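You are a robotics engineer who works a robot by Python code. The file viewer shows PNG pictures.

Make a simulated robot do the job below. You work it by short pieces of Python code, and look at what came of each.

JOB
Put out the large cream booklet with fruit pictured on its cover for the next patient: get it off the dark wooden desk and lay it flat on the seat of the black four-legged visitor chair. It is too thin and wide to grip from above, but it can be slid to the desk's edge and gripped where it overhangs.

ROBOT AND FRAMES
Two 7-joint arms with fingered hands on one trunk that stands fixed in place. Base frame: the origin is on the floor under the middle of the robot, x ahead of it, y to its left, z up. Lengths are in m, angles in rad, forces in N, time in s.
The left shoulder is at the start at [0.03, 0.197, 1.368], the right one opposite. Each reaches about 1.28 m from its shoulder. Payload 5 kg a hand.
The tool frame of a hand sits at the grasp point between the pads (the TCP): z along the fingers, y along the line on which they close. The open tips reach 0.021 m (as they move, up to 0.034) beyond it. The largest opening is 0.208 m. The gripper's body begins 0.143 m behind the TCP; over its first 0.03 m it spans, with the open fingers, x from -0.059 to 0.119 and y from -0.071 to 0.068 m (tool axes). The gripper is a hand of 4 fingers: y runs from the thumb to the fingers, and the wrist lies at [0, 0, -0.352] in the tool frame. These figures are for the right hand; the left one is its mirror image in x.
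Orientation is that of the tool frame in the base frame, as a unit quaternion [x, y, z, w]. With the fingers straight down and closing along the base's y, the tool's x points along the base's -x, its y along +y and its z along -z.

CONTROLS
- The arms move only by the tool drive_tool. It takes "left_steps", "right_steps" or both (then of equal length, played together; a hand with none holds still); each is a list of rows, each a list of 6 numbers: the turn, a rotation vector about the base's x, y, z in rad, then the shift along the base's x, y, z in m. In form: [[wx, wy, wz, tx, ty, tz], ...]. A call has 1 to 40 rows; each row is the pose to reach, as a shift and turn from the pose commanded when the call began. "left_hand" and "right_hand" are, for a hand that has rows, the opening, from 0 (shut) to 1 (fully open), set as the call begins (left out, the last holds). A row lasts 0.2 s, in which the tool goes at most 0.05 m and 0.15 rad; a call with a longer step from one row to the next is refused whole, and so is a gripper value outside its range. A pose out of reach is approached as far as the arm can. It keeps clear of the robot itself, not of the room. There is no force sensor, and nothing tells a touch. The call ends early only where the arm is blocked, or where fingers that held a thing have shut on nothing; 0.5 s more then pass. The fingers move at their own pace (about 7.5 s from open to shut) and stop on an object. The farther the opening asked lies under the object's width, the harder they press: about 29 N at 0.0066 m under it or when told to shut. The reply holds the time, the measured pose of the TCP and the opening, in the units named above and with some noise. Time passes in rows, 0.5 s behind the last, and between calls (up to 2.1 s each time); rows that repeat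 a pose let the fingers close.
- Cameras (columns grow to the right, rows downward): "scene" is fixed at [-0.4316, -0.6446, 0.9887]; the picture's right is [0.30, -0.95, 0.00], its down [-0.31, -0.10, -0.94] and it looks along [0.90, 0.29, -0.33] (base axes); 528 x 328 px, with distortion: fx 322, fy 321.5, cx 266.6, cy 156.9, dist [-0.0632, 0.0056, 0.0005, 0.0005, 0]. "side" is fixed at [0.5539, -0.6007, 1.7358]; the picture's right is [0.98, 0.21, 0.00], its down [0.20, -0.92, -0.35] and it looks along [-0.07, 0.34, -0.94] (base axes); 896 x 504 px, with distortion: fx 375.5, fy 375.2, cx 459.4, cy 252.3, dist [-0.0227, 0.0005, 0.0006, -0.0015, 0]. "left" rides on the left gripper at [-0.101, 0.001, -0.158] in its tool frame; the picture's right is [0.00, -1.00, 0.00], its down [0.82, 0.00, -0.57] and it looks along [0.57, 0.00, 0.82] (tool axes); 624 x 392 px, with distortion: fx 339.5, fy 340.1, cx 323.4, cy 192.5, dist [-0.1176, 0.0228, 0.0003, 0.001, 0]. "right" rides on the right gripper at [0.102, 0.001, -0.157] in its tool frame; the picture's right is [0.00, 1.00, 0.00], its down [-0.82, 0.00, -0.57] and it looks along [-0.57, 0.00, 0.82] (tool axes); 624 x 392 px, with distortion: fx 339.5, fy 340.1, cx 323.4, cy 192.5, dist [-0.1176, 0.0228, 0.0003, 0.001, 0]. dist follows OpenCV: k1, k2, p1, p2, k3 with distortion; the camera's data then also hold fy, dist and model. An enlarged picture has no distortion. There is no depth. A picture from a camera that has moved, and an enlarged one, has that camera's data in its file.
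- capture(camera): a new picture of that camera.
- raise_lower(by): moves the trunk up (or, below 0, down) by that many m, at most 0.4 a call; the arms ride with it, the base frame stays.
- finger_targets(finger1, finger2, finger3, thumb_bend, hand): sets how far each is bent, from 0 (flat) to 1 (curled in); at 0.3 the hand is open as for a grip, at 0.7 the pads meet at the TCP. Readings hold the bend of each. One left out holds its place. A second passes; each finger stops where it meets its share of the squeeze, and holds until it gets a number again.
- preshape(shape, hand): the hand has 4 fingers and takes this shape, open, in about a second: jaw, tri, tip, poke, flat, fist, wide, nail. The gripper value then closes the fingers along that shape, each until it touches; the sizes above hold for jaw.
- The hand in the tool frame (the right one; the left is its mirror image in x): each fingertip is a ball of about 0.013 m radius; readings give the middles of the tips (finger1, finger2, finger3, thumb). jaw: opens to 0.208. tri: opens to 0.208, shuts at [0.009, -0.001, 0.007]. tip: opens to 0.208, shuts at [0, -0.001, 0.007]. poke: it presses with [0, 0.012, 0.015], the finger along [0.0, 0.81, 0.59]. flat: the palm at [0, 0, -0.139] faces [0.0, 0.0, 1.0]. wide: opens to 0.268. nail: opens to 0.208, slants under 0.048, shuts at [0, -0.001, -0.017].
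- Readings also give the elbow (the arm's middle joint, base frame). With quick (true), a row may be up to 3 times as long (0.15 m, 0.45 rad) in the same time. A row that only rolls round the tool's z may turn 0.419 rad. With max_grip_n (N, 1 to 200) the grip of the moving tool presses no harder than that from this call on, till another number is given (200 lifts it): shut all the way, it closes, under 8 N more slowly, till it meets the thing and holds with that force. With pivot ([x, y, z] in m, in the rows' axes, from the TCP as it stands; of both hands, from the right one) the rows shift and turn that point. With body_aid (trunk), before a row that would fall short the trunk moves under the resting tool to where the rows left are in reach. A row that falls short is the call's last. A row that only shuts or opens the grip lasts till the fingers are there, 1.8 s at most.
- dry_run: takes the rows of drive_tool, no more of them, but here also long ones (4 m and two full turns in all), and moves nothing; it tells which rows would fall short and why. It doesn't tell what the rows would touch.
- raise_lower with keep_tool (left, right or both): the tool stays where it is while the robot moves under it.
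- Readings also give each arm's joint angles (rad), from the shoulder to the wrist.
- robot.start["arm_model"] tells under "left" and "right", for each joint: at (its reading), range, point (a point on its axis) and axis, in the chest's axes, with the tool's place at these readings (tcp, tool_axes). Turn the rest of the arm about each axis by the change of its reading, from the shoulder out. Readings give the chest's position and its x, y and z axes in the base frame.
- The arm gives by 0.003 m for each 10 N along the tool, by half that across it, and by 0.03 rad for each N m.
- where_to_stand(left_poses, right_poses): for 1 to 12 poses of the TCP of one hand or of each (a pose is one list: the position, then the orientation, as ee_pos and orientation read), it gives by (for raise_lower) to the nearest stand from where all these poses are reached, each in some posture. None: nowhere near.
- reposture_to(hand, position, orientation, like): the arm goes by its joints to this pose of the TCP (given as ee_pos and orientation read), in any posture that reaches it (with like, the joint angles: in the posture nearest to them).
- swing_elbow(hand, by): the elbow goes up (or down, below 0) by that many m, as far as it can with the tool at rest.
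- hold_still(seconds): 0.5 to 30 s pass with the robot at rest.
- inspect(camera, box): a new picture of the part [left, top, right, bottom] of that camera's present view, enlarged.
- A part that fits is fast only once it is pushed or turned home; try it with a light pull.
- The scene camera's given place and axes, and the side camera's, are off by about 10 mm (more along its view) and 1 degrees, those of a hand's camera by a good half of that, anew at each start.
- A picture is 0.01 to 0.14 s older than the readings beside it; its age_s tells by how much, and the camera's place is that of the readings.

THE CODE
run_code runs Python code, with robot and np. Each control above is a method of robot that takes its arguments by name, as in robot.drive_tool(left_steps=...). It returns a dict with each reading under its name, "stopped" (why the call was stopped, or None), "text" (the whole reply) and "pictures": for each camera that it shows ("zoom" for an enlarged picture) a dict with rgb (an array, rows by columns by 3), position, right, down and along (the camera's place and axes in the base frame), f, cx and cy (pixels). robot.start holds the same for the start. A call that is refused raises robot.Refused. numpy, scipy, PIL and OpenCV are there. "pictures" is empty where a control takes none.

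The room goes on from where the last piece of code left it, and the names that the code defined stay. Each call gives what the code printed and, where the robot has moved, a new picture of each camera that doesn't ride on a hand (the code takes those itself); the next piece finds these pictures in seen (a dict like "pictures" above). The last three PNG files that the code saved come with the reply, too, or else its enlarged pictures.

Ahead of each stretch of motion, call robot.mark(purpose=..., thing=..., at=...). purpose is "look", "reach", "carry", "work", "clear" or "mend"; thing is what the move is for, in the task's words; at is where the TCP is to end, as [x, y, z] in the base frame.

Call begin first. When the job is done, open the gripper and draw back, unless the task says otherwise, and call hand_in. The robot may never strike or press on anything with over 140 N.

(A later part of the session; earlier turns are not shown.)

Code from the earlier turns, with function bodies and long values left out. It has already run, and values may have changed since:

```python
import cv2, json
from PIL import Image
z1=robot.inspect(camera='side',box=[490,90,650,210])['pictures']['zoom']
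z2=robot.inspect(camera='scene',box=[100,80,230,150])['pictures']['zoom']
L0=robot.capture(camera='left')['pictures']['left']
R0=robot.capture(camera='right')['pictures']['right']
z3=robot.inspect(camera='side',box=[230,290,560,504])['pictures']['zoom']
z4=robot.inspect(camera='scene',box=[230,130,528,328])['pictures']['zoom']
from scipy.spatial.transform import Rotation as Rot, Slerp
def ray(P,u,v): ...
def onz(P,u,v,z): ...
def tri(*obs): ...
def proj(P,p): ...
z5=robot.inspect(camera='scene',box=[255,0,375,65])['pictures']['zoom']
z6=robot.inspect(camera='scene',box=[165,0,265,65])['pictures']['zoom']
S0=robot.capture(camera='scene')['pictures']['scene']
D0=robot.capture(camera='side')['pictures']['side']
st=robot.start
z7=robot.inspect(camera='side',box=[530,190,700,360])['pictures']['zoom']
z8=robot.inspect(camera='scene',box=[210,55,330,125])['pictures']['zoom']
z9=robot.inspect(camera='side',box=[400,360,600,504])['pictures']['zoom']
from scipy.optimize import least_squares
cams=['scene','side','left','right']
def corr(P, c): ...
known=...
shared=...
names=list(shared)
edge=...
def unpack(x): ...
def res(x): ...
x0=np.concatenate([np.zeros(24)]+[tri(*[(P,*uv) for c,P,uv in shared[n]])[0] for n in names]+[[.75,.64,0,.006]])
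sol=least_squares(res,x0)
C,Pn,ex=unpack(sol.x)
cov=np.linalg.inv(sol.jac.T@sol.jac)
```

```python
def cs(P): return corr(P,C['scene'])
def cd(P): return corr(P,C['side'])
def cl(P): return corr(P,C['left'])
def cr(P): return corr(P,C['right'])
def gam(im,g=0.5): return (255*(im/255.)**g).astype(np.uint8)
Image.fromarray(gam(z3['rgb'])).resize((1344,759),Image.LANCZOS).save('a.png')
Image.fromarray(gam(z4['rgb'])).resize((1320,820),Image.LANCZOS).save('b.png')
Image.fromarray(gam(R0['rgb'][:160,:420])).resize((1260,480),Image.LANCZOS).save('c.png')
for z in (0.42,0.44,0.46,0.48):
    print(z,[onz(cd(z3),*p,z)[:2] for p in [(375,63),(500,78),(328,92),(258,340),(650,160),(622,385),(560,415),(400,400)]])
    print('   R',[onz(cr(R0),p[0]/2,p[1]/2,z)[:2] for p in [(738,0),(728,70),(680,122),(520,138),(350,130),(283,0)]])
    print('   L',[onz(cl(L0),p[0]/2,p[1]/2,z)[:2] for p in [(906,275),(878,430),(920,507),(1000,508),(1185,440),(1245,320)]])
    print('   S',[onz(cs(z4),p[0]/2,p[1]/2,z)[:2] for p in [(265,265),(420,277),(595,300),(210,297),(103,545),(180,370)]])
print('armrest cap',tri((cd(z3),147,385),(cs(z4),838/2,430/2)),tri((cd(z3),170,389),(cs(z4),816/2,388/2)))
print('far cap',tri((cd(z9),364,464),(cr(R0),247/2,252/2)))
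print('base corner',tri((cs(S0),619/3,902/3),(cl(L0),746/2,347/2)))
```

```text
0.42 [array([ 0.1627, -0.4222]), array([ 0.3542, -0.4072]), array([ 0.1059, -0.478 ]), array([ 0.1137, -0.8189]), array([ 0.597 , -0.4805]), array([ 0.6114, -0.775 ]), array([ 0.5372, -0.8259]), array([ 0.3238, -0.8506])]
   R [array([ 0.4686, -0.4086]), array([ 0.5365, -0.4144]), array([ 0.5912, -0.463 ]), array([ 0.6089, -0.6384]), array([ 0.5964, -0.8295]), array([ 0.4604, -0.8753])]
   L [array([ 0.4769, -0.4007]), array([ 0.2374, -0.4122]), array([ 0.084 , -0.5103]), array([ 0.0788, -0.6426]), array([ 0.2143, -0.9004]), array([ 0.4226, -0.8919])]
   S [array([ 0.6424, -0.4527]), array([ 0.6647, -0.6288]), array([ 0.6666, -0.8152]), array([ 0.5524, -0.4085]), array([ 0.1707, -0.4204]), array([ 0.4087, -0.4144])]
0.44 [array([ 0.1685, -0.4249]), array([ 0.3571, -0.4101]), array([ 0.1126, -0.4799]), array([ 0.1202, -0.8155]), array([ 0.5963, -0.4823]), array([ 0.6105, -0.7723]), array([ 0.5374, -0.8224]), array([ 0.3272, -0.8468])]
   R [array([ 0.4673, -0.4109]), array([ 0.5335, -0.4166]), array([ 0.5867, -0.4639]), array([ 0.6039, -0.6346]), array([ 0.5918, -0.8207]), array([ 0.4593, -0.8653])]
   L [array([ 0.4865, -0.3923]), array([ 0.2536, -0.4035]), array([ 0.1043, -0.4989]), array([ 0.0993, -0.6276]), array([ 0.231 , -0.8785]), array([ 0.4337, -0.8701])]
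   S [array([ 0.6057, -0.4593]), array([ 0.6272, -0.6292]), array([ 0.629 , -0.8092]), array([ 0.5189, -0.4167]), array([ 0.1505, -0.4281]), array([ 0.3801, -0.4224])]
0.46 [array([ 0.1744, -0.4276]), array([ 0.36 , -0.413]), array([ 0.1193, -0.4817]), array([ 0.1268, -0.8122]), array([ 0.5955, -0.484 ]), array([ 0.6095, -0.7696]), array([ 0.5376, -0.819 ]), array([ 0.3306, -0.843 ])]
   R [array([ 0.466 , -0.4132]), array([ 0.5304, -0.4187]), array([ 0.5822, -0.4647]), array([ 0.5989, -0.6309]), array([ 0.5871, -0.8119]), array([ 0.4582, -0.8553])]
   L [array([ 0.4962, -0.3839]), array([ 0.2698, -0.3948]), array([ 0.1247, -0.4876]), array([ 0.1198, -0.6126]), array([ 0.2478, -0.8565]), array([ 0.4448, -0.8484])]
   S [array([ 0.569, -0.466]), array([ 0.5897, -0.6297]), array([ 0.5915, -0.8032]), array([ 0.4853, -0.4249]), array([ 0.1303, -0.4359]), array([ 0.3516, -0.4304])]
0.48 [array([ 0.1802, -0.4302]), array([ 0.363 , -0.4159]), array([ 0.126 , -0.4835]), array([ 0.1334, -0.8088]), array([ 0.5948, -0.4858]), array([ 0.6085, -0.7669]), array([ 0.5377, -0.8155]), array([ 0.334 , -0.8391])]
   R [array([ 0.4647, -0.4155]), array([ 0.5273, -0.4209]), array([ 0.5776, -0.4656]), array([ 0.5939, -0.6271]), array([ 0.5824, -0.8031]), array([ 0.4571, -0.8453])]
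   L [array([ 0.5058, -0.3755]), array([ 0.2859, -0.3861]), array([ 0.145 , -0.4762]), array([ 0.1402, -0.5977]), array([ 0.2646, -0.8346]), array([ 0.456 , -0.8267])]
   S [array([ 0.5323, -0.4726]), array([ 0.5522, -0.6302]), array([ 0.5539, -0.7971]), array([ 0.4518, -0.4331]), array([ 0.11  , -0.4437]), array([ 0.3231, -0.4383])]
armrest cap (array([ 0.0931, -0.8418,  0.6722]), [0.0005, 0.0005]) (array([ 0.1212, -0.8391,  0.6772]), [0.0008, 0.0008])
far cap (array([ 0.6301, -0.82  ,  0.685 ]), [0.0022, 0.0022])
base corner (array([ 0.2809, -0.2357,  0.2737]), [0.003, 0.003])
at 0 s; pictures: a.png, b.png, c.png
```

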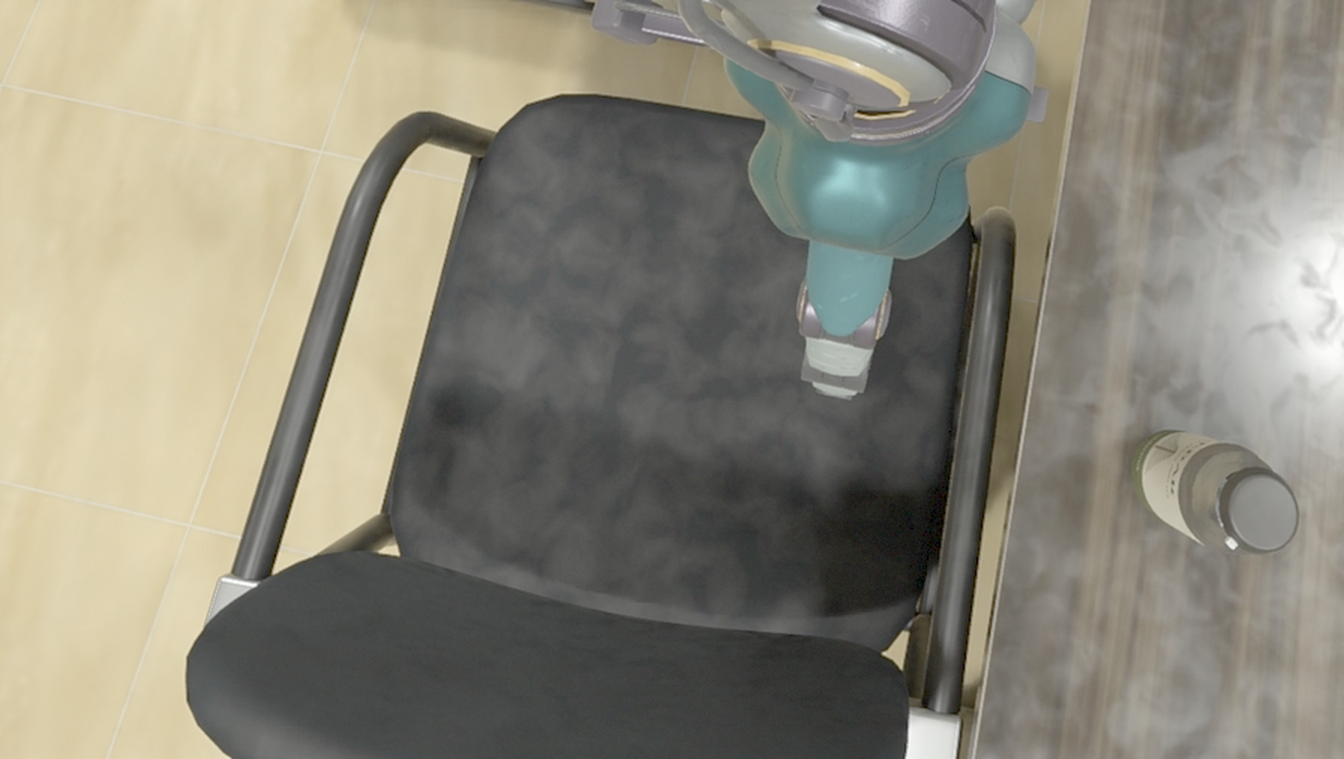

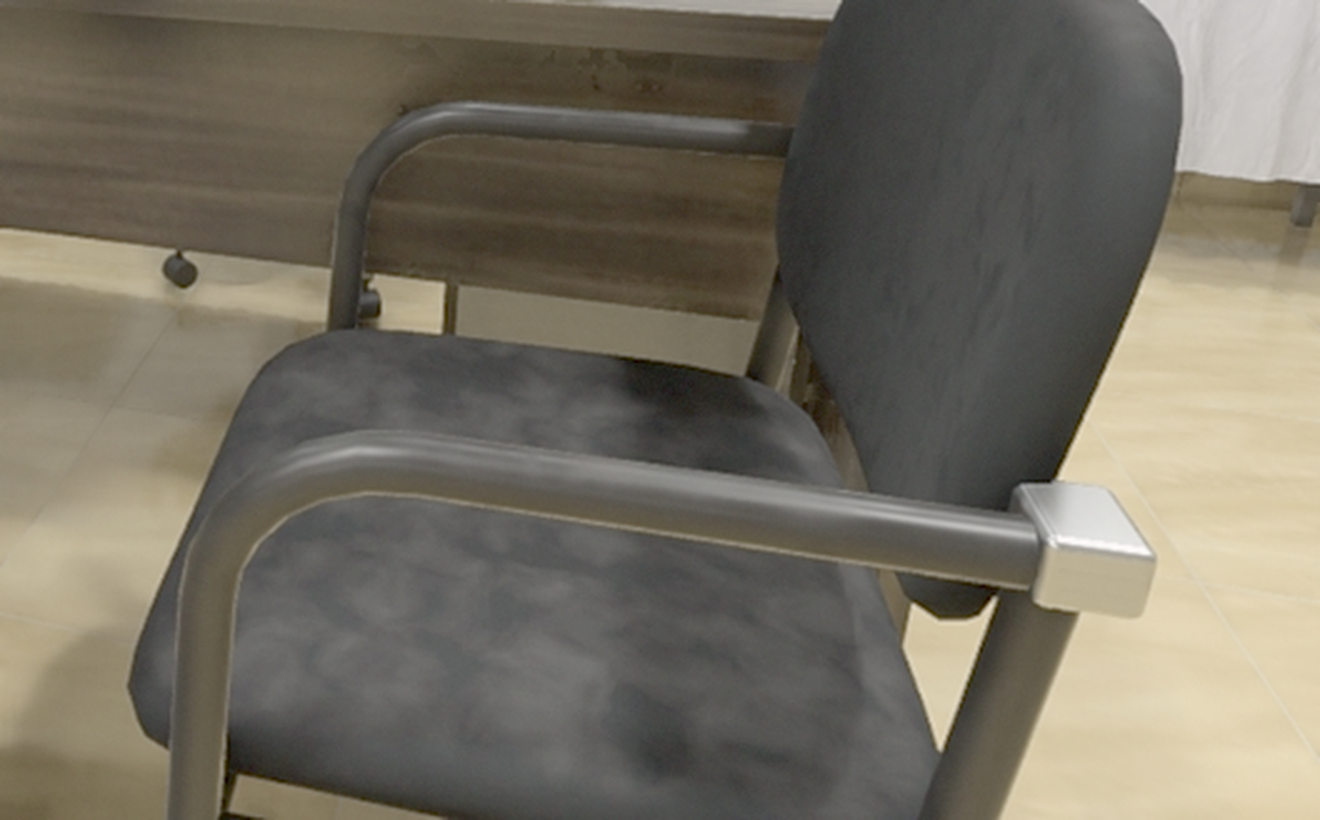

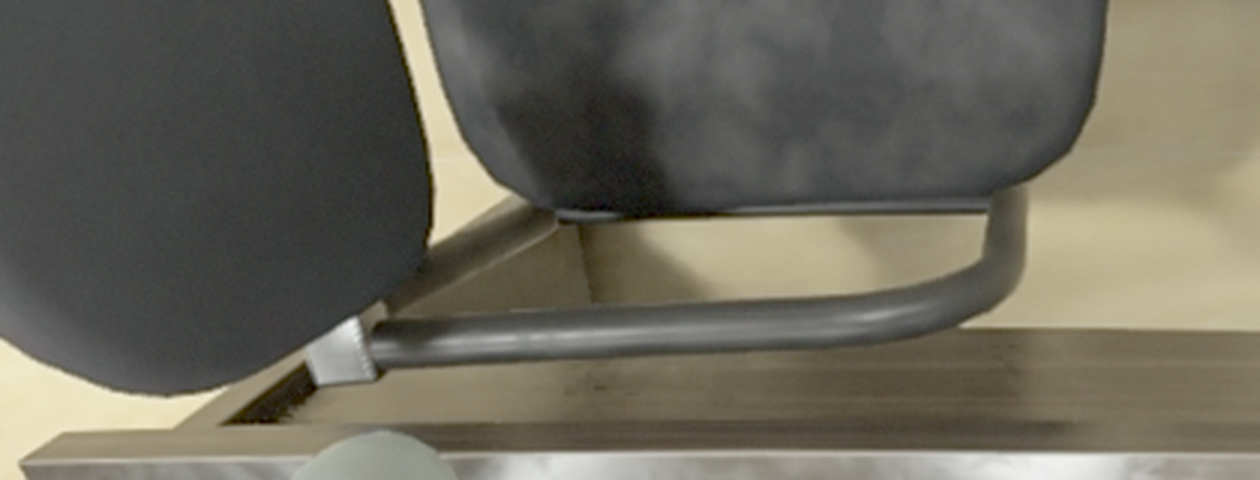

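```python
def avg(cam,box,n=6):
    ps=[robot.inspect(camera=cam,box=box)['pictures']['zoom'] for _ in range(n)]
    Q=dict(ps[0]);Q['rgb']=np.mean([p['rgb'].astype(np.float32) for p in ps],0);return Q
def projv(P,X):
    q=X-P['position'];z=q@P['along'];x=q@P['right']/z;y=q@P['down']/z
    fx=P['f'];fy=P.get('fy',fx)
    if 'dist' in P:
        k1,k2,p1,p2,k3=P['dist'];r2=x*x+y*y;s=1+k1*r2+k2*r2*r2
        x,y=x*s+2*p1*x*y+p2*(r2+2*x*x),y*s+p1*(r2+2*y*y)+2*p2*x*y
    return (fx*x+P['cx']).astype(np.float32),(fy*y+P['cy']).astype(np.float32)
def ortho(P,z,xs,ys):
    X,Y=np.meshgrid(xs,ys);u,v=projv(P,np.stack([X,Y,np.full_like(X,z)],-1))
    return cv2.remap(P['rgb'].astype(np.float32),u,v,cv2.INTER_LINEAR)
A=cd(avg('side',[310,315,490,475]));B=cs(avg('scene',[250,205,455,328]))
xs=np.arange(0.10,0.62,.002);ys=np.arange(-0.39,-0.88,-.002)
def bp(im):
    g=np.log(im.mean(2)+3);return cv2.GaussianBlur(g,(0,0),1.5)-cv2.GaussianBlur(g,(0,0),6)
zs=np.arange(0.43,0.51,.002)
oa=[bp(ortho(A,z,xs,ys)) for z in zs];ob=[bp(ortho(B,z,xs,ys)) for z in zs]
for xc in (0.19,0.24,0.28,0.45,0.5):
    out=[]
    for yc in (-0.47,-0.53,-0.6,-0.67,-0.74,-0.79):
        m=np.ix_(abs(ys-yc)<.04,abs(xs-xc)<.035)
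        cc=[np.corrcoef(a[m].ravel(),b[m].ravel())[0,1] for a,b in zip(oa,ob)]
        out.append('%.3f(%.2f)'%(zs[np.argmax(cc)],max(cc)))
    print(xc,out)
Image.fromarray(gam(np.hstack([ortho(A,.47,xs,ys),ortho(B,.47,xs,ys)]).clip(0,255))).resize((1300,612)).save('a.png')
```

```text
0.19 ['0.492(0.75)', '0.466(0.93)', '0.468(0.99)', '0.468(0.98)', '0.468(0.97)', '0.470(0.54)']
0.24 ['0.462(0.50)', '0.464(0.94)', '0.466(0.99)', '0.466(0.99)', '0.466(0.98)', '0.466(0.98)']
0.28 ['0.458(0.48)', '0.462(0.86)', '0.466(0.99)', '0.466(0.99)', '0.466(0.98)', '0.464(0.97)']
0.45 ['0.472(0.29)', '0.482(0.37)', '0.460(0.28)', '0.464(0.35)', '0.474(0.38)', '0.494(0.52)']
0.5 ['0.430(0.22)', '0.486(0.43)', '0.490(0.28)', '0.466(0.51)', '0.466(0.96)', '0.464(0.87)']
at 0 s; pictures: a.png
```

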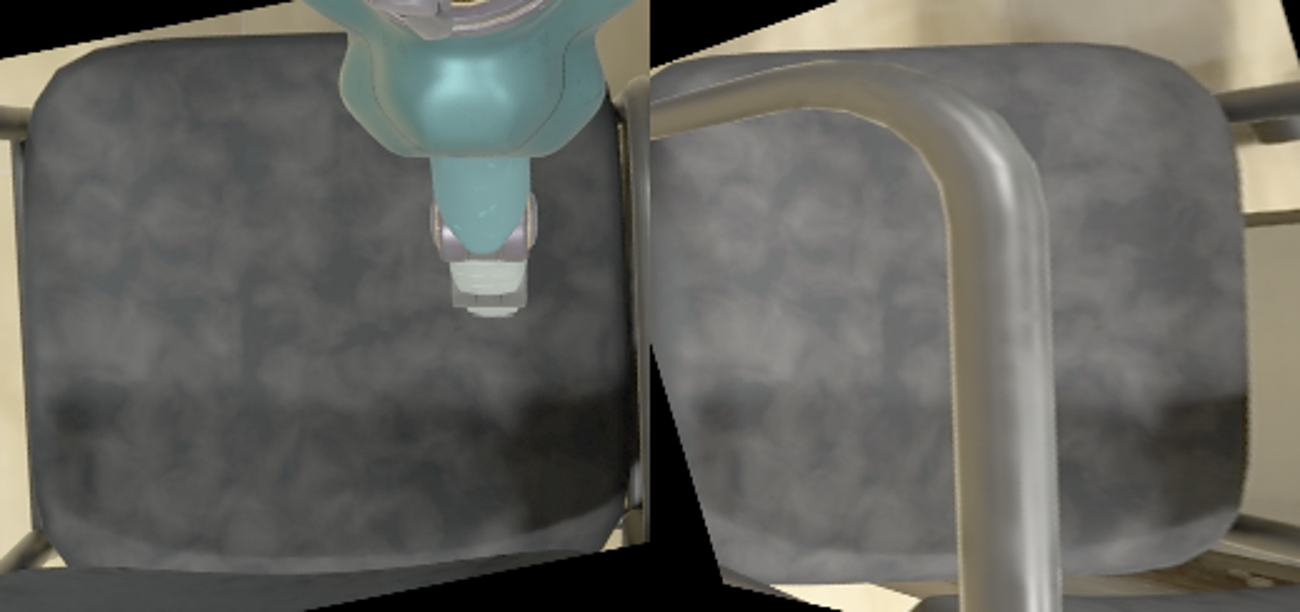

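```python
def onx(P,u,v,x):
    o,d=ray(P,u,v);return o+d*(x-o[0])/d[0]
pl=np.array(st['left_ee_pos']);pr=np.array(st['right_ee_pos'])
print('finger joints',[(onx(cs(z6),u/2,v/2,0.6907-.015)-pl)[1:]*[1,-1] for u,v in [(328,98),(226,295),(199,444)]],[(onx(cs(z5),u/2,v/2,0.4796-.015)-pr)[1:]*[1,-1] for u,v in [(177,135),(123,321)]])
print('thumb joints',[(onx(cs(z6),u/2,v/2,0.7278-.018)-pl)[1:]*[1,-1] for u,v in [(618,103),(733,292),(795,438)]],[(onx(cs(z5),u/2,v/2,0.5169-.018)-pr)[1:]*[1,-1] for u,v in [(825,128),(887,311)]])
def ori(yaw,pitch,flip=False):
    # tool z: heading yaw (deg), pitched down; tool y (to the fingers) up
    a,p=np.radians([yaw,pitch])
    z=np.array([np.cos(a)*np.cos(p),np.sin(a)*np.cos(p),-np.sin(p)])
    y=np.array([np.cos(a)*np.sin(p),np.sin(a)*np.sin(p),np.cos(p)])*(-1 if flip else 1)
    return Rot.from_matrix(np.array([np.cross(y,z),y,z]).T)
def rows_of(poses,p0,R0_):
    return [list(map(float,np.concatenate([(R*R0_.inv()).as_rotvec(),np.array(p)-p0]))) for p,R in poses]
way=[((0.65,0.147,0.80),ori(0,45)),((0.68,0.147,0.71),ori(0,35)),((0.62,0.147,0.71),ori(0,35)),((0.595,0.146,0.753),ori(0,0)),((0.58,0.146,0.80),ori(0,0)),((0.56,-0.2,0.80),ori(-45,5)),((0.38,-0.48,0.72),ori(-88,15)),((0.357,-0.56,0.56),ori(-90,25)),((0.357,-0.55,0.52),ori(-90,45)),((0.357,-0.42,0.65),ori(-90,45))]
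for h in('left','right'):
    r=robot.dry_run(**{h+'_steps':rows_of(way,np.array(st[h+'_ee_pos']),Rot.from_quat(st[h+'_orientation']))})
    print(h,r['text'])
```

```text
finger joints [array([ 0.0466, -0.142 ]), array([ 0.0944, -0.0779]), array([ 0.1111, -0.0265])] [array([ 0.0941, -0.0783]), array([ 0.1112, -0.0271])]
thumb joints [array([-0.0506, -0.1401]), array([-0.0924, -0.0762]), array([-0.1147, -0.0263])] [array([-0.0919, -0.0764]), array([-0.1133, -0.0264])]
left left hand would fall short: row 4, 5, 6, 8, 9, 10 (row 4: joint 2, 6 at its end (1 is at the shoulder); short by 0.005 m and 0.052 rad; another posture of the arm reaches the last pose; with body_aid the robot looks for a place from which the rows are in reach)
left fingertips at the last pose, as now bent (base frame): [[0.319, -0.508, 0.728], [0.356, -0.508, 0.728], [0.393, -0.508, 0.728], [0.356, -0.338, 0.562]]
right right hand would fall short: row 4 (row 4: joint 2 at its end (1 is at the shoulder); short by 0.004 m and 0.052 rad; another posture of the arm reaches the last pose; with body_aid the robot looks for a place from which the rows are in reach)
right fingertips at the last pose, as now bent (base frame): [[0.394, -0.508, 0.727], [0.357, -0.508, 0.727], [0.32, -0.508, 0.727], [0.357, -0.339, 0.564]]
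at 0 s; pictures: scene, side
```

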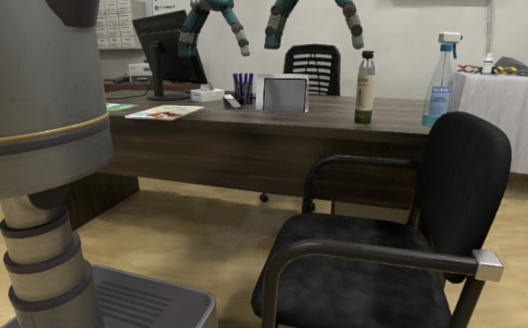

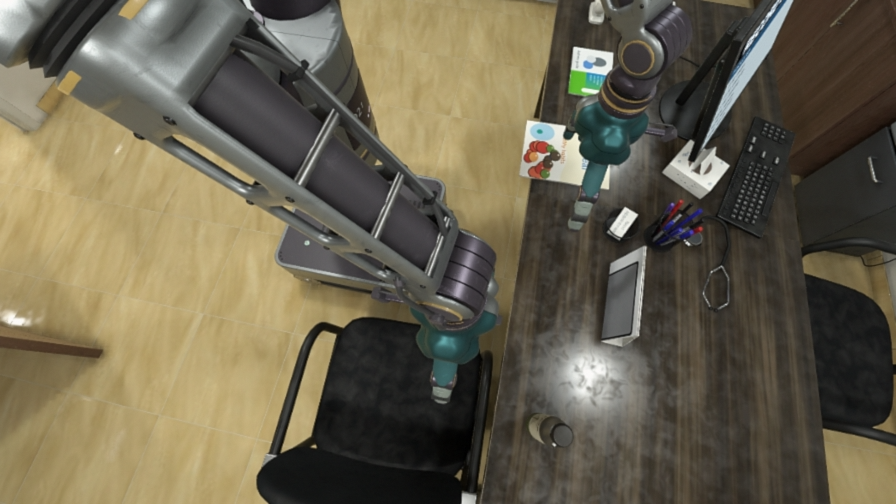

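```python
AM=st['arm_model']
def fk(h,q,dz=0):
    m=AM[h];R=np.eye(3);t=np.zeros(3);pts=[]
    for i in range(7):
        p=np.array(m['point'][i]);a=np.array(m['axis'][i]);a=a/np.linalg.norm(a)
        pts.append(R@p+t)
        Ri=cv2.Rodrigues(a*(q[i]-m['at'][i]))[0]
        t=R@(p-Ri@p)+t;R=R@Ri
    Cx=np.array(st['chest axes']).T;c=np.array(st['chest position'])+[0,0,dz]
    T=np.array(m['tool_axes']).T
    return Cx@(R@np.array(m['tcp'])+t)+c,Cx@R@T,[Cx@p+c for p in pts]
for h in('left','right'):
    p,R,pts=fk(h,st[h+'_joint angles']);print(p,R.round(3).tolist(),pts[3],pts[5])
def ik(h,p,R,q0,dz=0,q3=None):
    lo,hi=np.array(AM[h]['range']).T;Rm=R.as_matrix()
    def f(q):
        a,b,_=fk(h,q,dz)
        r=list((a-p)*3)+list(cv2.Rodrigues(b@Rm.T)[0].ravel())+list(1e-3*(q-q0))
        if q3 is not None:r.append(.3*(q[2]-q3))
        return r
    s=least_squares(f,np.clip(q0,lo+1e-3,hi-1e-3),bounds=(lo,hi),max_nfev=60)
    return s.x,np.linalg.norm(s.fun[:6])
for h in('left','right'):
  for dz in (0,-.12):
    print(h,dz)
    q=np.array(st[h+'_joint angles'])
    for i in (0,1):q,e=ik(h,np.array(way[i][0]),way[i][1],q,dz)
    for q3 in (-1.5,-1,-.5,0,.5,1,1.5):
        qq,e=ik(h,np.array(way[3][0]),way[3][1],q,dz,q3)
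        print('  ',q3,qq.round(2),round(e,3),fk(h,qq,dz)[2][3].round(2))
```

```text
[ 0.7242 -0.0897  0.9996] [[-1.0, 0.001, 0.004], [0.001, 1.0, -0.0], [-0.004, -0.0, -1.0]] [0.4235 0.0924 1.6241] [ 0.7229 -0.0896  1.3518]
[ 0.5129 -0.4907  1.0214] [[-1.0, 0.0, 0.002], [0.0, 1.0, -0.002], [-0.002, -0.002, -1.0]] [ 0.2448 -0.4391  1.7239] [ 0.5122 -0.4901  1.3736]
left 0
   -1.5 [-0.07  1.97 -0.29  1.73 -2.86  2.01  3.  ] 0.252 [0.46 0.11 1.16]
   -1 [-0.06  1.95 -0.26  1.74 -2.86  2.01  3.  ] 0.242 [0.46 0.11 1.17]
   -0.5 [-0.05  1.94 -0.23  1.76 -2.86  2.01  3.  ] 0.237 [0.46 0.11 1.17]
   0 [-0.04  1.92 -0.21  1.77 -2.86  2.01  3.  ] 0.236 [0.46 0.12 1.18]
   0.5 [-0.03  1.91 -0.18  1.78 -2.86  2.01  3.  ] 0.241 [0.47 0.12 1.18]
   1 [-0.02  1.9  -0.15  1.79 -2.86  2.01  3.  ] 0.25 [0.47 0.13 1.19]
   1.5 [-0.01  1.89 -0.13  1.8  -2.86  2.01  3.  ] 0.263 [0.47 0.13 1.19]
left -0.12
   -1.5 [-0.68  2.06 -0.61  2.1   0.82 -1.88  0.79] 0.075 [ 0.36 -0.11  1.09]
   -1 [-0.69  2.06 -0.57  2.09  0.85 -1.88  0.77] 0.036 [ 0.36 -0.12  1.09]
   -0.5 [-0.55  1.99 -0.5   2.08  0.76 -2.01  0.63] 0.0 [ 0.4  -0.07  1.1 ]
   0 [-0.53  1.94 -0.45  2.08  0.75 -2.01  0.57] 0.046 [ 0.41 -0.07  1.12]
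   0.5 [-0.5   1.9  -0.39  2.09  0.73 -2.01  0.49] 0.093 [ 0.42 -0.05  1.14]
   1 [-0.44  1.83 -0.33  2.1   0.68 -2.01  0.39] 0.147 [ 0.44 -0.03  1.16]
   1.5 [ 1.8   2.06  0.61  2.1  -1.35 -0.81 -1.39] 0.075 [-0.04  0.48  0.87]
right 0
   -1.5 [-1.19  2.06 -0.35  1.66  1.19 -1.35  0.32] 0.153 [0.19 0.24 1.25]
   -1 [-1.07  2.06 -0.29  1.63  1.11 -1.48  0.26] 0.116 [0.23 0.22 1.24]
   -0.5 [-0.89  2.06 -0.2   1.59  0.96 -1.67  0.17] 0.075 [0.29 0.18 1.23]
   0 [-0.49  2.06  0.    1.54  0.54 -1.95 -0.12] 0.04 [0.39 0.07 1.19]
   0.5 [-0.07  2.06  0.21  1.58 -0.01 -2.01 -0.54] 0.085 [ 0.43 -0.07  1.14]
   1 [ 0.06  2.06  0.29  1.63 -0.17 -2.01 -0.69] 0.117 [ 0.43 -0.12  1.12]
   1.5 [ 0.15  2.06  0.35  1.66 -0.26 -1.98 -0.8 ] 0.153 [ 0.43 -0.15  1.11]
right -0.12
   -1.5 [-1.65  2.06 -0.52  1.85  1.47 -0.96  0.43] 0.087 [0.02 0.27 1.15]
   -1 [-1.6   2.06 -0.48  1.83  1.45 -1.06  0.43] 0.047 [0.04 0.27 1.14]
   -0.5 [-1.52  2.06 -0.44  1.81  1.42 -1.17  0.41] 0.006 [0.07 0.27 1.14]
   0 [-0.62  1.86 -0.    1.8   0.69 -1.99 -0.02] 0.0 [0.39 0.11 1.17]
   0.5 [-0.53  1.84  0.08  1.8   0.61 -2.01 -0.13] 0.049 [0.42 0.08 1.17]
   1 [-0.42  1.82  0.17  1.81  0.49 -2.01 -0.27] 0.114 [0.44 0.04 1.16]
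   1.5 [ 0.35  2.06  0.53  1.86 -0.55 -2.01 -1.16] 0.089 [ 0.42 -0.22  0.97]
at 0 s; pictures: none, as the robot has not moved
```

```python
import time
def swivel(h,q,dz):
    _,_,pts=fk(h,q,dz);s,e,w=pts[1],pts[3],pts[5]
    a=(w-s)/np.linalg.norm(w-s);d=(e-s)-a*(a@(e-s))
    ref=np.array([1.,0,1.]);ref-=a*(a@ref);ref/=np.linalg.norm(ref)
    o=np.cross(ref,a)*(1 if h=='left' else -1)
    return np.degrees(np.arctan2(d@o,d@ref))
def iks(h,p,R,q0,dz,sw,bounded=False):
    Rm=R.as_matrix()
    def f(q):
        a,b,_=fk(h,q,dz)
        return list((a-p)*3)+list(cv2.Rodrigues(b@Rm.T)[0].ravel())+[np.radians(swivel(h,q,dz)-sw)*.5]
    s=least_squares(f,q0,method='lm',max_nfev=300)
    return s.x,np.linalg.norm(s.fun)
def marg(h,q):
    lo,hi=np.array(AM[h]['range']).T;return np.minimum(q-lo,hi-q)
print([swivel(h,st[h+'_joint angles'],0) for h in('left','right')])
t=time.time()
for h,yaws,q00 in(('left',(0,-25),[0,1.9,0,1.8,0,-2,0.1]),('right',(0,25),[-.6,1.86,0,1.8,.7,-2,0])):
  for yaw in yaws:
    for dz in (0,-.1,-.2):
      q=np.array(q00);print(h,yaw,dz)
      for sw in (0,25,50,75):
        q,e=iks(h,np.array([.595,.146-.09*np.tan(np.radians(yaw)),.753]),ori(yaw,0),q,dz,sw)
        print('   ',sw,q.round(2),round(e,3),marg(h,q).min().round(2),fk(h,q,dz)[2][3].round(2))
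print(time.time()-t)
```

```text
[np.float64(-8.959081253236988), np.float64(42.69958554964117)]
left 0 0
    0 [ 0.06  1.97 -0.31  1.76  0.07 -2.16 -0.02] 0.0 -0.15 [0.45 0.16 1.14]
    25 [ 0.4   1.9  -0.14  1.76 -0.41 -2.1  -0.42] 0.0 -0.09 [0.43 0.3  1.13]
    50 [ 0.74  1.88  0.05  1.76 -0.81 -1.9  -0.74] 0.0 0.11 [0.36 0.41 1.09]
    75 [ 1.08  1.93  0.23  1.76 -1.11 -1.62 -0.94] 0.0 0.13 [0.24 0.48 1.05]
left 0 -0.1
    0 [-0.    1.8  -0.29  2.03  0.09 -2.25 -0.01] 0.0 -0.24 [0.49 0.15 1.12]
    25 [ 0.35  1.73 -0.11  2.03 -0.41 -2.19 -0.49] 0.0 -0.18 [0.47 0.31 1.1 ]
    50 [ 0.71  1.73  0.09  2.03 -0.8  -1.97 -0.85] 0.0 0.04 [0.38 0.44 1.05]
    75 [ 1.07  1.8   0.27  2.03 -1.07 -1.66 -1.08] 0.0 0.26 [0.26 0.52 1.  ]
left 0 -0.2
    0 [-0.07  1.63 -0.27  2.27  0.11 -2.3  -0.01] 0.0 -0.29 [0.51 0.15 1.11]
    25 [ 0.31  1.56 -0.06  2.27 -0.4  -2.24 -0.54] 0.0 -0.23 [0.49 0.32 1.08]
    50 [ 0.69  1.58  0.15  2.27 -0.77 -2.01 -0.94] 0.0 -0.01 [0.4  0.46 1.02]
    75 [ 1.06  1.68  0.34  2.27 -1.   -1.69 -1.2 ] 0.0 0.3 [0.27 0.54 0.95]
left -25 0
    0 [ 0.33  1.84 -0.52  1.68 -0.68 -2.05 -0.16] 0.0 -0.04 [0.45 0.3  1.16]
    25 [ 0.63  1.71 -0.28  1.68 -1.04 -1.8  -0.4 ] 0.0 0.21 [0.4  0.43 1.17]
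    50 [ 0.94  1.67 -0.01  1.68 -1.33 -1.48 -0.52] 0.0 0.39 [0.31 0.52 1.15]
    75 [ 1.25  1.71  0.26  1.68 -1.6  -1.15 -0.56] 0.0 0.35 [0.19 0.57 1.12]
left -25 -0.1
    0 [ 0.26  1.66 -0.53  1.95 -0.73 -2.12 -0.22] 0.0 -0.11 [0.48 0.3  1.14]
    25 [ 0.58  1.53 -0.27  1.95 -1.06 -1.82 -0.47] 0.0 0.18 [0.43 0.45 1.16]
    50 [ 0.93  1.48  0.02  1.95 -1.3  -1.48 -0.61] 0.0 0.53 [0.32 0.56 1.14]
    75 [ 1.27  1.54  0.31  1.95 -1.51 -1.11 -0.67] 0.0 0.52 [0.19 0.61 1.09]
left -25 -0.2
    0 [ 0.19  1.48 -0.55  2.18 -0.78 -2.15 -0.24] 0.0 -0.14 [0.5  0.3  1.14]
    25 [ 0.53  1.33 -0.26  2.18 -1.07 -1.83 -0.5 ] 0.0 0.18 [0.43 0.46 1.15]
    50 [ 0.92  1.3   0.06  2.18 -1.26 -1.46 -0.66] 0.0 0.39 [0.32 0.58 1.12]
    75 [ 1.29  1.38  0.38  2.18 -1.41 -1.07 -0.76] 0.0 0.39 [0.18 0.64 1.06]
right 0 0
    0 [-0.39  2.1   0.05  1.49  0.4  -2.   -0.22] 0.0 -0.04 [0.39 0.04 1.16]
    25 [-0.06  2.14  0.21  1.49 -0.06 -2.05 -0.55] 0.0 -0.08 [ 0.41 -0.07  1.1 ]
    50 [ 0.27  2.22  0.35  1.49 -0.51 -1.97 -0.87] 0.0 -0.16 [ 0.38 -0.16  1.04]
    75 [ 0.61  2.33  0.46  1.49 -0.9  -1.77 -1.12] 0.0 -0.27 [ 0.3  -0.23  0.98]
right 0 -0.1
    0 [-0.43  1.91  0.09  1.75  0.47 -2.08 -0.2 ] 0.0 -0.07 [0.43 0.05 1.15]
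    25 [-0.09  1.97  0.26  1.75 -0.01 -2.16 -0.6 ] 0.0 -0.15 [ 0.45 -0.07  1.08]
    50 [ 0.24  2.07  0.41  1.75 -0.48 -2.07 -0.99] 0.0 -0.07 [ 0.42 -0.18  0.99]
    75 [ 0.59  2.22  0.52  1.75 -0.86 -1.86 -1.28] 0.0 -0.16 [ 0.34 -0.26  0.91]
right 0 -0.2
    0 [-0.47  1.72  0.14  1.97  0.53 -2.12 -0.2 ] 0.0 -0.12 [0.44 0.05 1.14]
    25 [-0.13  1.8   0.33  1.97  0.06 -2.23 -0.64] 0.0 -0.23 [ 0.48 -0.08  1.05]
    50 [ 0.21  1.95  0.49  1.97 -0.44 -2.16 -1.1 ] 0.0 -0.15 [ 0.46 -0.19  0.95]
    75 [ 0.54  2.13  0.6   1.97 -0.82 -1.94 -1.44] 0.0 -0.07 [ 0.37 -0.27  0.84]
right 25 0
    0 [-0.1   1.99 -0.19  1.68 -0.28 -1.98 -0.29] 0.0 0.02 [ 0.45 -0.09  1.16]
    25 [ 0.24  1.96 -0.02  1.68 -0.67 -1.83 -0.61] 0.0 0.1 [ 0.44 -0.22  1.13]
    50 [ 0.58  1.98  0.16  1.68 -0.98 -1.58 -0.84] 0.0 0.08 [ 0.39 -0.33  1.08]
    75 [ 0.91  2.06  0.32  1.68 -1.24 -1.28 -0.99] 0.0 0.0 [ 0.29 -0.4   1.02]
right 25 -0.1
    0 [-0.16  1.81 -0.15  1.94 -0.26 -2.06 -0.33] 0.0 -0.05 [ 0.48 -0.08  1.15]
    25 [ 0.2   1.79  0.03  1.94 -0.64 -1.89 -0.69] 0.0 0.12 [ 0.48 -0.23  1.1 ]
    50 [ 0.55  1.83  0.21  1.94 -0.92 -1.63 -0.96] 0.0 0.23 [ 0.42 -0.35  1.04]
    75 [ 0.9   1.93  0.37  1.94 -1.13 -1.31 -1.15] 0.0 0.13 [ 0.31 -0.44  0.96]
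right 25 -0.2
    0 [-0.22  1.63 -0.12  2.17 -0.24 -2.09 -0.35] 0.0 -0.08 [ 0.5  -0.08  1.14]
    25 [ 0.16  1.62  0.09  2.17 -0.59 -1.93 -0.75] 0.0 0.08 [ 0.5  -0.24  1.08]
    50 [ 0.52  1.69  0.29  2.17 -0.84 -1.67 -1.06] 0.0 0.34 [ 0.44 -0.37  1.  ]
    75 [ 0.87  1.83  0.45  2.17 -1.01 -1.35 -1.29] 0.0 0.23 [ 0.34 -0.46  0.9 ]
2.0555315017700195
at 0 s; pictures: none, as the robot has not moved
```

```python
def mkway(yaw):
    gy=.146-.09*np.tan(np.radians(yaw))
    return [((0.65,0.147,0.80),ori(0,45)),((0.68,0.147,0.71),ori(0,35)),((0.62,0.147,0.71),ori(0,35)),((0.595,gy,0.753),ori(yaw,0)),((0.58,gy,0.80),ori(yaw,0)),((0.56,-0.15,0.80),ori(-45+yaw/2,5)),((0.38,-0.46,0.72),ori(-85,15)),((0.357,-0.56,0.56),ori(-90,25)),((0.357,-0.55,0.52),ori(-90,45)),((0.357,-0.42,0.65),ori(-90,45))]
for h,yaws in(('left',(0,-10)),('right',(0,15))):
  for yaw in yaws:
    for dz in(-.08,-.14,-.2):
        w=[(np.array(p)-[0,0,dz],R) for p,R in mkway(yaw)]
        r=robot.dry_run(**{h+'_steps':rows_of(w,np.array(st[h+'_ee_pos']),Rot.from_quat(st[h+'_orientation']))})
        print(h,yaw,dz,r['text'].split('\n')[0])
print(r.keys())
```

```text
left 0 -0.08 left hand would fall short: row 8, 9, 10 (row 8: the arm would meet the other arm; short by 0.079 m and 2.583 rad; another posture of the arm reaches the last pose; with body_aid the robot looks for a place from which the rows are in reach)
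left 0 -0.14 left hand would fall short: row 8, 9, 10 (row 8: the arm would meet the other arm; short by 0.083 m and 2.723 rad; another posture of the arm reaches the last pose; with body_aid the robot looks for a place from which the rows are in reach)
left 0 -0.2 left hand would fall short: row 7, 8 (row 7: the arm would meet the other arm; short by 0.344 m and 0.803 rad; another posture of the arm reaches the last pose; with body_aid the robot looks for a place from which the rows are in reach)
left -10 -0.08 left hand would fall short: row 4, 5, 6, 7, 8, 9, 10 (row 4: joint 2, 6 at its end (1 is at the shoulder); short by 0.008 m and 0.087 rad; another posture of the arm reaches the last pose; with body_aid the robot looks for a place from which the rows are in reach)
left -10 -0.14 left hand would fall short: row 4, 5, 6, 7, 8, 9, 10 (row 4: joint 2, 6 at its end (1 is at the shoulder); short by 0.005 m and 0.052 rad; another posture of the arm reaches the last pose; with body_aid the robot looks for a place from which the rows are in reach)
left -10 -0.2 left hand would fall short: row 6, 7, 8, 9, 10 (row 6: joint 2, 6 at its end (1 is at the shoulder); short by 0.264 m and 0.698 rad; another posture of the arm reaches the last pose; with body_aid the robot looks for a place from which the rows are in reach)
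right 0 -0.08 every row is in reach
right 0 -0.14 every row is in reach
right 0 -0.2 every row is in reach
right 15 -0.08 every row is in reach
right 15 -0.14 every row is in reach
right 15 -0.2 every row is in reach
dict_keys(['stopped', 'text', 'every row is in reach', 'right fingertips at the last pose, as now bent (base frame)', 'pictures'])
at 0 s; pictures: scene, side
```

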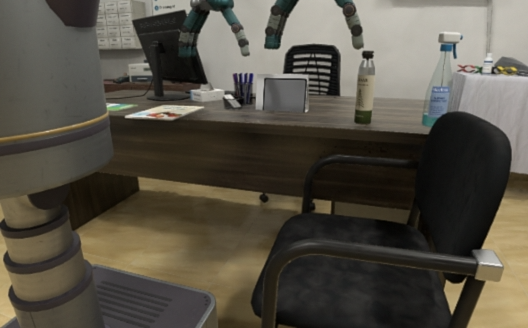

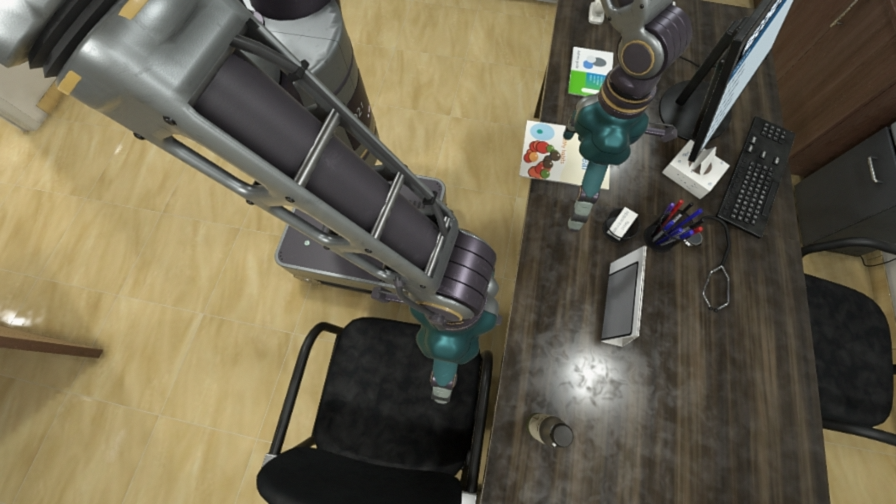

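```python
def line_y(*obs):
    A=[];b=[]
    for P,u,v in obs:
        o,d=ray(P,u,v);n=np.array([d[2],-d[0]]);n/=np.linalg.norm(n);A.append(n);b.append(n@o[[0,2]])
    return np.linalg.lstsq(np.array(A),np.array(b),rcond=None)[0]
print('panel lower edge',line_y((cr(R0),400,109.5),(cs(z4),50,96)))
print('slab lower edge',onx(cr(R0),350,142.5,.6406))
Rx=lambda d:Rot.from_rotvec([np.radians(d),0,0]);Rz=lambda d:Rot.from_rotvec([0,0,np.radians(d)]);Ry=lambda d:Rot.from_rotvec([0,np.radians(d),0])
def mkway(yaw):
    G=ori(yaw,0)
    return [((0.48,-0.15,0.86),ori(50,60)),((0.53,0.06,0.76),ori(yaw,35)),((0.665,0.12,0.71),ori(yaw,35)),((0.605,0.12,0.71),ori(yaw,35)),((0.60,.13,0.753),G),((0.58,.13,0.80),G),((0.52,-0.2,0.80),Rz(-45)*Ry(5)*G),((0.37,-0.46,0.72),Rz(-85)*Ry(15)*G),((0.345,-0.56,0.56),Rz(-90)*Ry(25)*G),((0.345,-0.55,0.52),ori(yaw-90,45)),((0.31,-0.42,0.70),ori(yaw-90,45))]
for yaw in (20,25,30):
    w=mkway(yaw)
    r=robot.dry_run(right_steps=rows_of(w,pr,Rot.from_quat(st['right_orientation'])))
    print(yaw,r['text'].split('\n')[0])
    q=np.array(st['right_joint angles'])
    for p,R in w:
        q,e=iks('right',np.array(p),R,q,0,35)
        print('   ',q.round(2),round(e,3),marg('right',q).min().round(2),fk('right',q,0)[2][3].round(2),fk('right',q,0)[2][5].round(2))
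```

```text
panel lower edge [0.6814 0.4691]
slab lower edge [ 0.6406 -0.4574  0.721 ]
20 right hand would fall short: row 7, 8, 9, 10, 11 (row 7: the arm would meet the robot's body; short by 0.256 m and 0.681 rad; another posture of the arm reaches the last pose; with body_aid the robot looks for a place from which the rows are in reach)
    [ 0.49  0.86  0.07  2.43 -0.35 -0.43 -1.04] 0.0 0.14 [ 0.37 -0.46  1.57] [ 0.37 -0.28  1.16]
    [ 0.29  1.65  0.18  2.21 -0.18 -1.53 -0.81] 0.0 0.36 [ 0.49 -0.29  1.25] [ 0.26 -0.04  0.96]
    [ 0.22  1.68  0.27  1.85 -0.08 -1.22 -0.82] 0.0 0.38 [ 0.49 -0.25  1.25] [0.39 0.02 0.91]
    [ 0.22  1.72  0.25  1.94 -0.1  -1.35 -0.82] 0.0 0.34 [ 0.49 -0.25  1.23] [0.33 0.02 0.91]
    [ 0.29  2.02  0.11  1.64 -0.67 -1.8  -0.73] 0.0 0.04 [ 0.43 -0.22  1.1 ] [0.27 0.01 0.75]
    [ 0.29  2.02  0.11  1.64 -0.67 -1.8  -0.73] 0.153 0.04 [ 0.43 -0.22  1.1 ] [0.27 0.01 0.75]
    [ 0.37  1.91  0.04  1.96  0.07 -2.36 -0.28] 0.0 -0.36 [ 0.44 -0.28  1.13] [ 0.2  -0.05  0.83]
    [ 0.53  1.81 -0.07  1.93  0.73 -2.08  0.38] 0.0 -0.07 [ 0.42 -0.36  1.14] [ 0.22 -0.15  0.81]
    [ 0.72  1.88 -0.18  1.61  0.53 -1.7   0.36] 0.0 0.18 [ 0.36 -0.42  1.09] [ 0.22 -0.26  0.7 ]
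    [ 0.73  1.68 -0.17  1.76  0.45 -1.3   0.18] 0.0 0.38 [ 0.38 -0.47  1.17] [ 0.26 -0.32  0.77]
    [ 0.53  1.54 -0.04  2.28  0.65 -1.62  0.35] 0.0 0.28 [ 0.44 -0.42  1.26] [ 0.22 -0.19  0.95]
25 right hand would fall short: row 7, 8, 9, 10, 11 (row 7: the arm would meet the robot's body; short by 0.23 m and 0.611 rad; another posture of the arm reaches the last pose; with body_aid the robot looks for a place from which the rows are in reach)
    [ 0.49  0.86  0.07  2.43 -0.35 -0.43 -1.04] 0.0 0.14 [ 0.37 -0.46  1.57] [ 0.37 -0.28  1.16]
    [ 0.33  1.62  0.15  2.21 -0.26 -1.44 -0.85] 0.0 0.35 [ 0.48 -0.31  1.26] [ 0.27 -0.06  0.96]
    [ 0.25  1.65  0.25  1.86 -0.17 -1.14 -0.83] 0.0 0.4 [ 0.49 -0.27  1.26] [ 0.4  -0.    0.91]
    [ 0.25  1.69  0.23  1.95 -0.18 -1.27 -0.84] 0.0 0.37 [ 0.49 -0.27  1.24] [ 0.34 -0.    0.91]
    [ 0.33  1.98  0.09  1.65 -0.76 -1.73 -0.72] 0.0 0.08 [ 0.43 -0.24  1.1 ] [ 0.28 -0.02  0.75]
    [ 0.32  1.92  0.1   1.8  -0.76 -1.79 -0.79] 0.0 0.14 [ 0.44 -0.25  1.13] [ 0.26 -0.02  0.8 ]
    [ 0.42  1.89 -0.01  1.99 -0.1  -2.35 -0.35] 0.0 -0.34 [ 0.43 -0.3   1.13] [ 0.19 -0.08  0.83]
    [ 0.57  1.83 -0.1   1.94  0.61 -2.13  0.37] 0.0 -0.12 [ 0.41 -0.37  1.13] [ 0.19 -0.17  0.8 ]
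    [ 0.76  1.89 -0.21  1.62  0.42 -1.75  0.37] 0.0 0.17 [ 0.34 -0.42  1.08] [ 0.2  -0.27  0.69]
    [ 0.76  1.68 -0.19  1.78  0.35 -1.32  0.16] 0.0 0.38 [ 0.37 -0.48  1.17] [ 0.24 -0.32  0.77]
    [ 0.55  1.55 -0.07  2.3   0.56 -1.66  0.31] 0.0 0.26 [ 0.44 -0.42  1.25] [ 0.2  -0.19  0.95]
30 right hand would fall short: row 7, 8, 9, 10, 11 (row 7: the arm would meet the robot's body; short by 0.181 m and 0.471 rad; another posture of the arm reaches the last pose; with body_aid the robot looks for a place from which the rows are in reach)
    [ 0.49  0.86  0.07  2.43 -0.35 -0.43 -1.04] 0.0 0.14 [ 0.37 -0.46  1.57] [ 0.37 -0.28  1.16]
    [ 0.36  1.58  0.13  2.21 -0.34 -1.35 -0.88] 0.0 0.35 [ 0.48 -0.33  1.27] [ 0.28 -0.08  0.96]
    [ 0.27  1.63  0.23  1.85 -0.25 -1.05 -0.84] 0.0 0.43 [ 0.49 -0.28  1.26] [ 0.42 -0.02  0.91]
    [ 0.28  1.66  0.21  1.96 -0.26 -1.18 -0.86] 0.0 0.4 [ 0.49 -0.28  1.25] [ 0.36 -0.02  0.91]
    [ 0.37  1.95  0.07  1.65 -0.86 -1.65 -0.7 ] 0.0 0.11 [ 0.43 -0.27  1.11] [ 0.3  -0.05  0.75]
    [ 0.36  1.88  0.08  1.81 -0.85 -1.71 -0.77] 0.0 0.18 [ 0.45 -0.28  1.14] [ 0.28 -0.05  0.8 ]
    [ 0.48  1.87 -0.05  2.   -0.26 -2.31 -0.42] 0.0 -0.31 [ 0.42 -0.33  1.13] [ 0.18 -0.11  0.83]
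    [ 0.61  1.84 -0.14  1.96  0.48 -2.18  0.35] 0.0 -0.17 [ 0.39 -0.39  1.12] [ 0.17 -0.18  0.8 ]
    [ 0.8   1.9  -0.24  1.61  0.3  -1.79  0.38] 0.0 0.16 [ 0.33 -0.43  1.07] [ 0.17 -0.28  0.69]
    [ 0.79  1.68 -0.21  1.79  0.25 -1.35  0.13] 0.0 0.38 [ 0.36 -0.49  1.16] [ 0.22 -0.33  0.77]
    [ 0.58  1.56 -0.1   2.32  0.46 -1.7   0.26] 0.0 0.24 [ 0.43 -0.43  1.24] [ 0.19 -0.2   0.95]
at 0 s; pictures: scene, side
```

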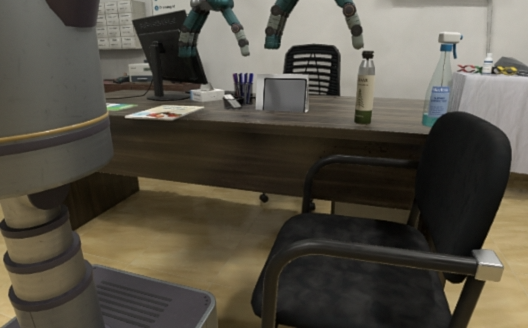

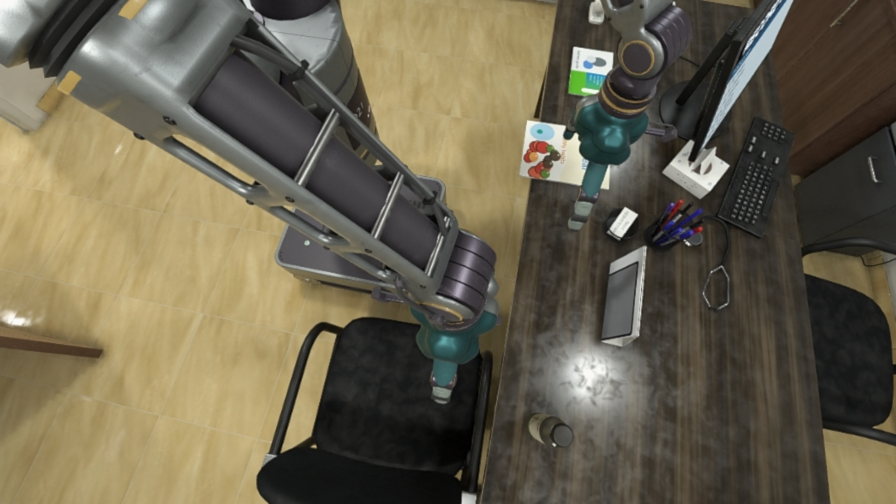

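```python
from scipy.interpolate import CubicSpline,PchipInterpolator
print('card holder',onz(cd(z7),410,112,.752),onz(cd(z7),452,157,.752),onz(cd(z7),421,100,.81),'bottle',onz(cd(z9),537,218,.755))
def book_pts(n=7):
    return np.array([[a,b,0] for a in np.linspace(-.135,.135,n) for b in np.linspace(-.105,.105,n)])
def boxd(P,lo,hi):
    d=np.maximum(np.maximum(np.array(lo)-P,P-np.array(hi)),0);return np.linalg.norm(d,axis=-1)
obst={'desk':([.6406,-1,.72],[1.5,1,.7503]),'panel':([.678,-1,.465],[.72,1,.72]),'card':([.825,-.15,.75],[.94,-.03,.84]),'cal':([.88,-.41,.75],[.95,-.185,.902]),'bottle':([.715,-.665,.75],[.775,-.605,.995]),
'armF':([.595,-.85,.4],[.635,-.46,.685]),'armN':([.085,-.85,.4],[.125,-.47,.68]),'back':([.12,-.95,.5],[.6,-.825,.87]),'seat':([.115,-.86,.38],[.6,-.41,.466]),'lefthand':([.66,-.23,.97],[.85,.045,1.4])}
yaw=20;G=ori(yaw,0);pg=np.array([.60,.135,.753]);bc=np.array([.677,.1475,.753])
def carry(knots,n):
    K=np.array(knots,float);s=np.linspace(0,1,n);sp=PchipInterpolator(K[:,0],K[:,1:])(s);out=[]
    for wx,wy,wz,hd,tl in sp:
        Rb=Rz(hd)*Ry(tl);R=Rb*G;out.append((np.array([wx,wy,wz])+R.apply([0,0,.352]),R))
    return out
wg=pg-G.apply([0,0,.352]);Rp=Rz(-90)*Ry(25)*G;wp=np.array([.345,-.575,.565])-Rp.apply([0,0,.352]);print(wg,wp)
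kn=[[0,*wg,0,0],[.12,.262,.005,.835,-1,5],[.3,.265,-.04,.915,-18,14],[.5,.275,-.10,.93,-48,19],[.7,.265,-.18,.87,-77,22],[.88,.23,-.26,.77,-89,24.5],[1,*wp,-90,25]]
cw=carry(kn,21)
q=np.array([0.29,2.02,0.11,1.64,-0.67,-1.8,-0.73])
for p,R in cw:
    B_=p+(R*G.inv()).apply(book_pts()+bc-pg)
    ds={k:boxd(B_,*v).min() for k,v in obst.items()};ks=sorted(ds,key=ds.get)[:2]
    q,e=iks('right',p,R,q+.01,0,30)
    print(p.round(3),q.round(2),round(e,3),marg('right',q).min().round(2),[(k,round(float(ds[k]),3)) for k in ks])
w=mkway(yaw)[:4]+cw
print(robot.dry_run(right_steps=rows_of(w,pr,Rot.from_quat(st['right_orientation'])))['text'])
```

```text
card holder [ 0.8654 -0.082   0.752 ] [ 0.9081 -0.1219  0.752 ] [ 0.8559 -0.0982  0.81  ] bottle [ 0.7176 -0.6357  0.755 ]
[0.2692 0.0146 0.753 ] [ 0.2246 -0.2752  0.7048]
[0.6   0.135 0.753] [ 0.22  2.02  0.08  1.63 -0.59 -1.84 -0.67] 0.0 0.04 [('desk', 0.003), ('panel', 0.033)]
[0.596 0.131 0.779] [ 0.21  1.96  0.1   1.74 -0.56 -1.86 -0.69] 0.0 0.1 [('desk', 0.021), ('panel', 0.055)]
[0.594 0.124 0.8  ] [ 0.2   1.9   0.11  1.84 -0.53 -1.87 -0.7 ] 0.0 0.14 [('desk', 0.034), ('card', 0.062)]
[0.595 0.109 0.815] [ 0.2   1.85  0.12  1.92 -0.48 -1.87 -0.69] 0.0 0.13 [('desk', 0.04), ('card', 0.045)]
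[0.6   0.073 0.826] [ 0.21  1.79  0.12  1.99 -0.39 -1.9  -0.65] 0.0 0.1 [('card', 0.027), ('desk', 0.042)]
[0.605 0.025 0.834] [ 0.22  1.74  0.12  2.06 -0.29 -1.94 -0.58] 0.0 0.07 [('card', 0.021), ('desk', 0.04)]
[ 0.607 -0.025  0.835] [ 0.24  1.71  0.11  2.1  -0.2  -1.97 -0.51] 0.0 0.03 [('card', 0.007), ('desk', 0.033)]
[ 0.607 -0.077  0.832] [ 0.25  1.68  0.09  2.12 -0.1  -2.   -0.42] 0.0 0.0 [('card', 0.0), ('desk', 0.025)]
[ 0.603 -0.135  0.83 ] [ 0.27  1.66  0.08  2.14  0.02 -2.03 -0.32] 0.0 -0.02 [('card', 0.0), ('desk', 0.018)]
[ 0.592 -0.195  0.827] [ 0.29  1.63  0.07  2.15  0.14 -2.05 -0.2 ] 0.0 -0.04 [('desk', 0.011), ('panel', 0.041)]
[ 0.574 -0.252  0.822] [ 0.32  1.61  0.05  2.16  0.26 -2.05 -0.09] 0.0 -0.05 [('desk', 0.003), ('panel', 0.033)]
[ 0.549 -0.308  0.812] [ 0.34  1.61  0.02  2.15  0.37 -2.05  0.03] 0.0 -0.04 [('desk', 0.0), ('panel', 0.02)]
[ 0.516 -0.363  0.793] [ 0.38  1.61 -0.01  2.13  0.47 -2.02  0.14] 0.0 -0.01 [('desk', 0.0), ('panel', 0.0)]
[ 0.482 -0.412  0.77 ] [ 0.41  1.63 -0.05  2.09  0.55 -1.98  0.24] 0.0 0.03 [('armF', 0.008), ('desk', 0.01)]
[ 0.451 -0.452  0.746] [ 0.45  1.64 -0.08  2.05  0.6  -1.93  0.31] 0.0 0.08 [('armF', 0.0), ('desk', 0.053)]
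[ 0.421 -0.488  0.718] [ 0.5   1.67 -0.12  2.    0.61 -1.88  0.36] 0.0 0.13 [('armF', 0.029), ('desk', 0.098)]
[ 0.389 -0.523  0.685] [ 0.55  1.7  -0.16  1.94  0.61 -1.82  0.41] 0.0 0.18 [('armF', 0.074), ('back', 0.101)]
[ 0.364 -0.55   0.651] [ 0.6   1.74 -0.19  1.86  0.6  -1.77  0.43] 0.0 0.24 [('back', 0.079), ('seat', 0.098)]
[ 0.353 -0.563  0.621] [ 0.63  1.78 -0.21  1.79  0.59 -1.73  0.43] 0.0 0.28 [('seat', 0.067), ('back', 0.068)]
[ 0.347 -0.571  0.593] [ 0.66  1.82 -0.22  1.71  0.58 -1.69  0.42] 0.0 0.24 [('seat', 0.037), ('back', 0.061)]
[ 0.345 -0.575  0.565] [ 0.68  1.86 -0.23  1.62  0.58 -1.66  0.41] 0.0 0.2 [('seat', 0.009), ('back', 0.063)]
every row is in reach
right fingertips at the last pose, as now bent (base frame): [[0.383, -0.62, 0.674], [0.348, -0.631, 0.668], [0.313, -0.643, 0.663], [0.347, -0.529, 0.457]]
at 0 s; pictures: scene, side
```

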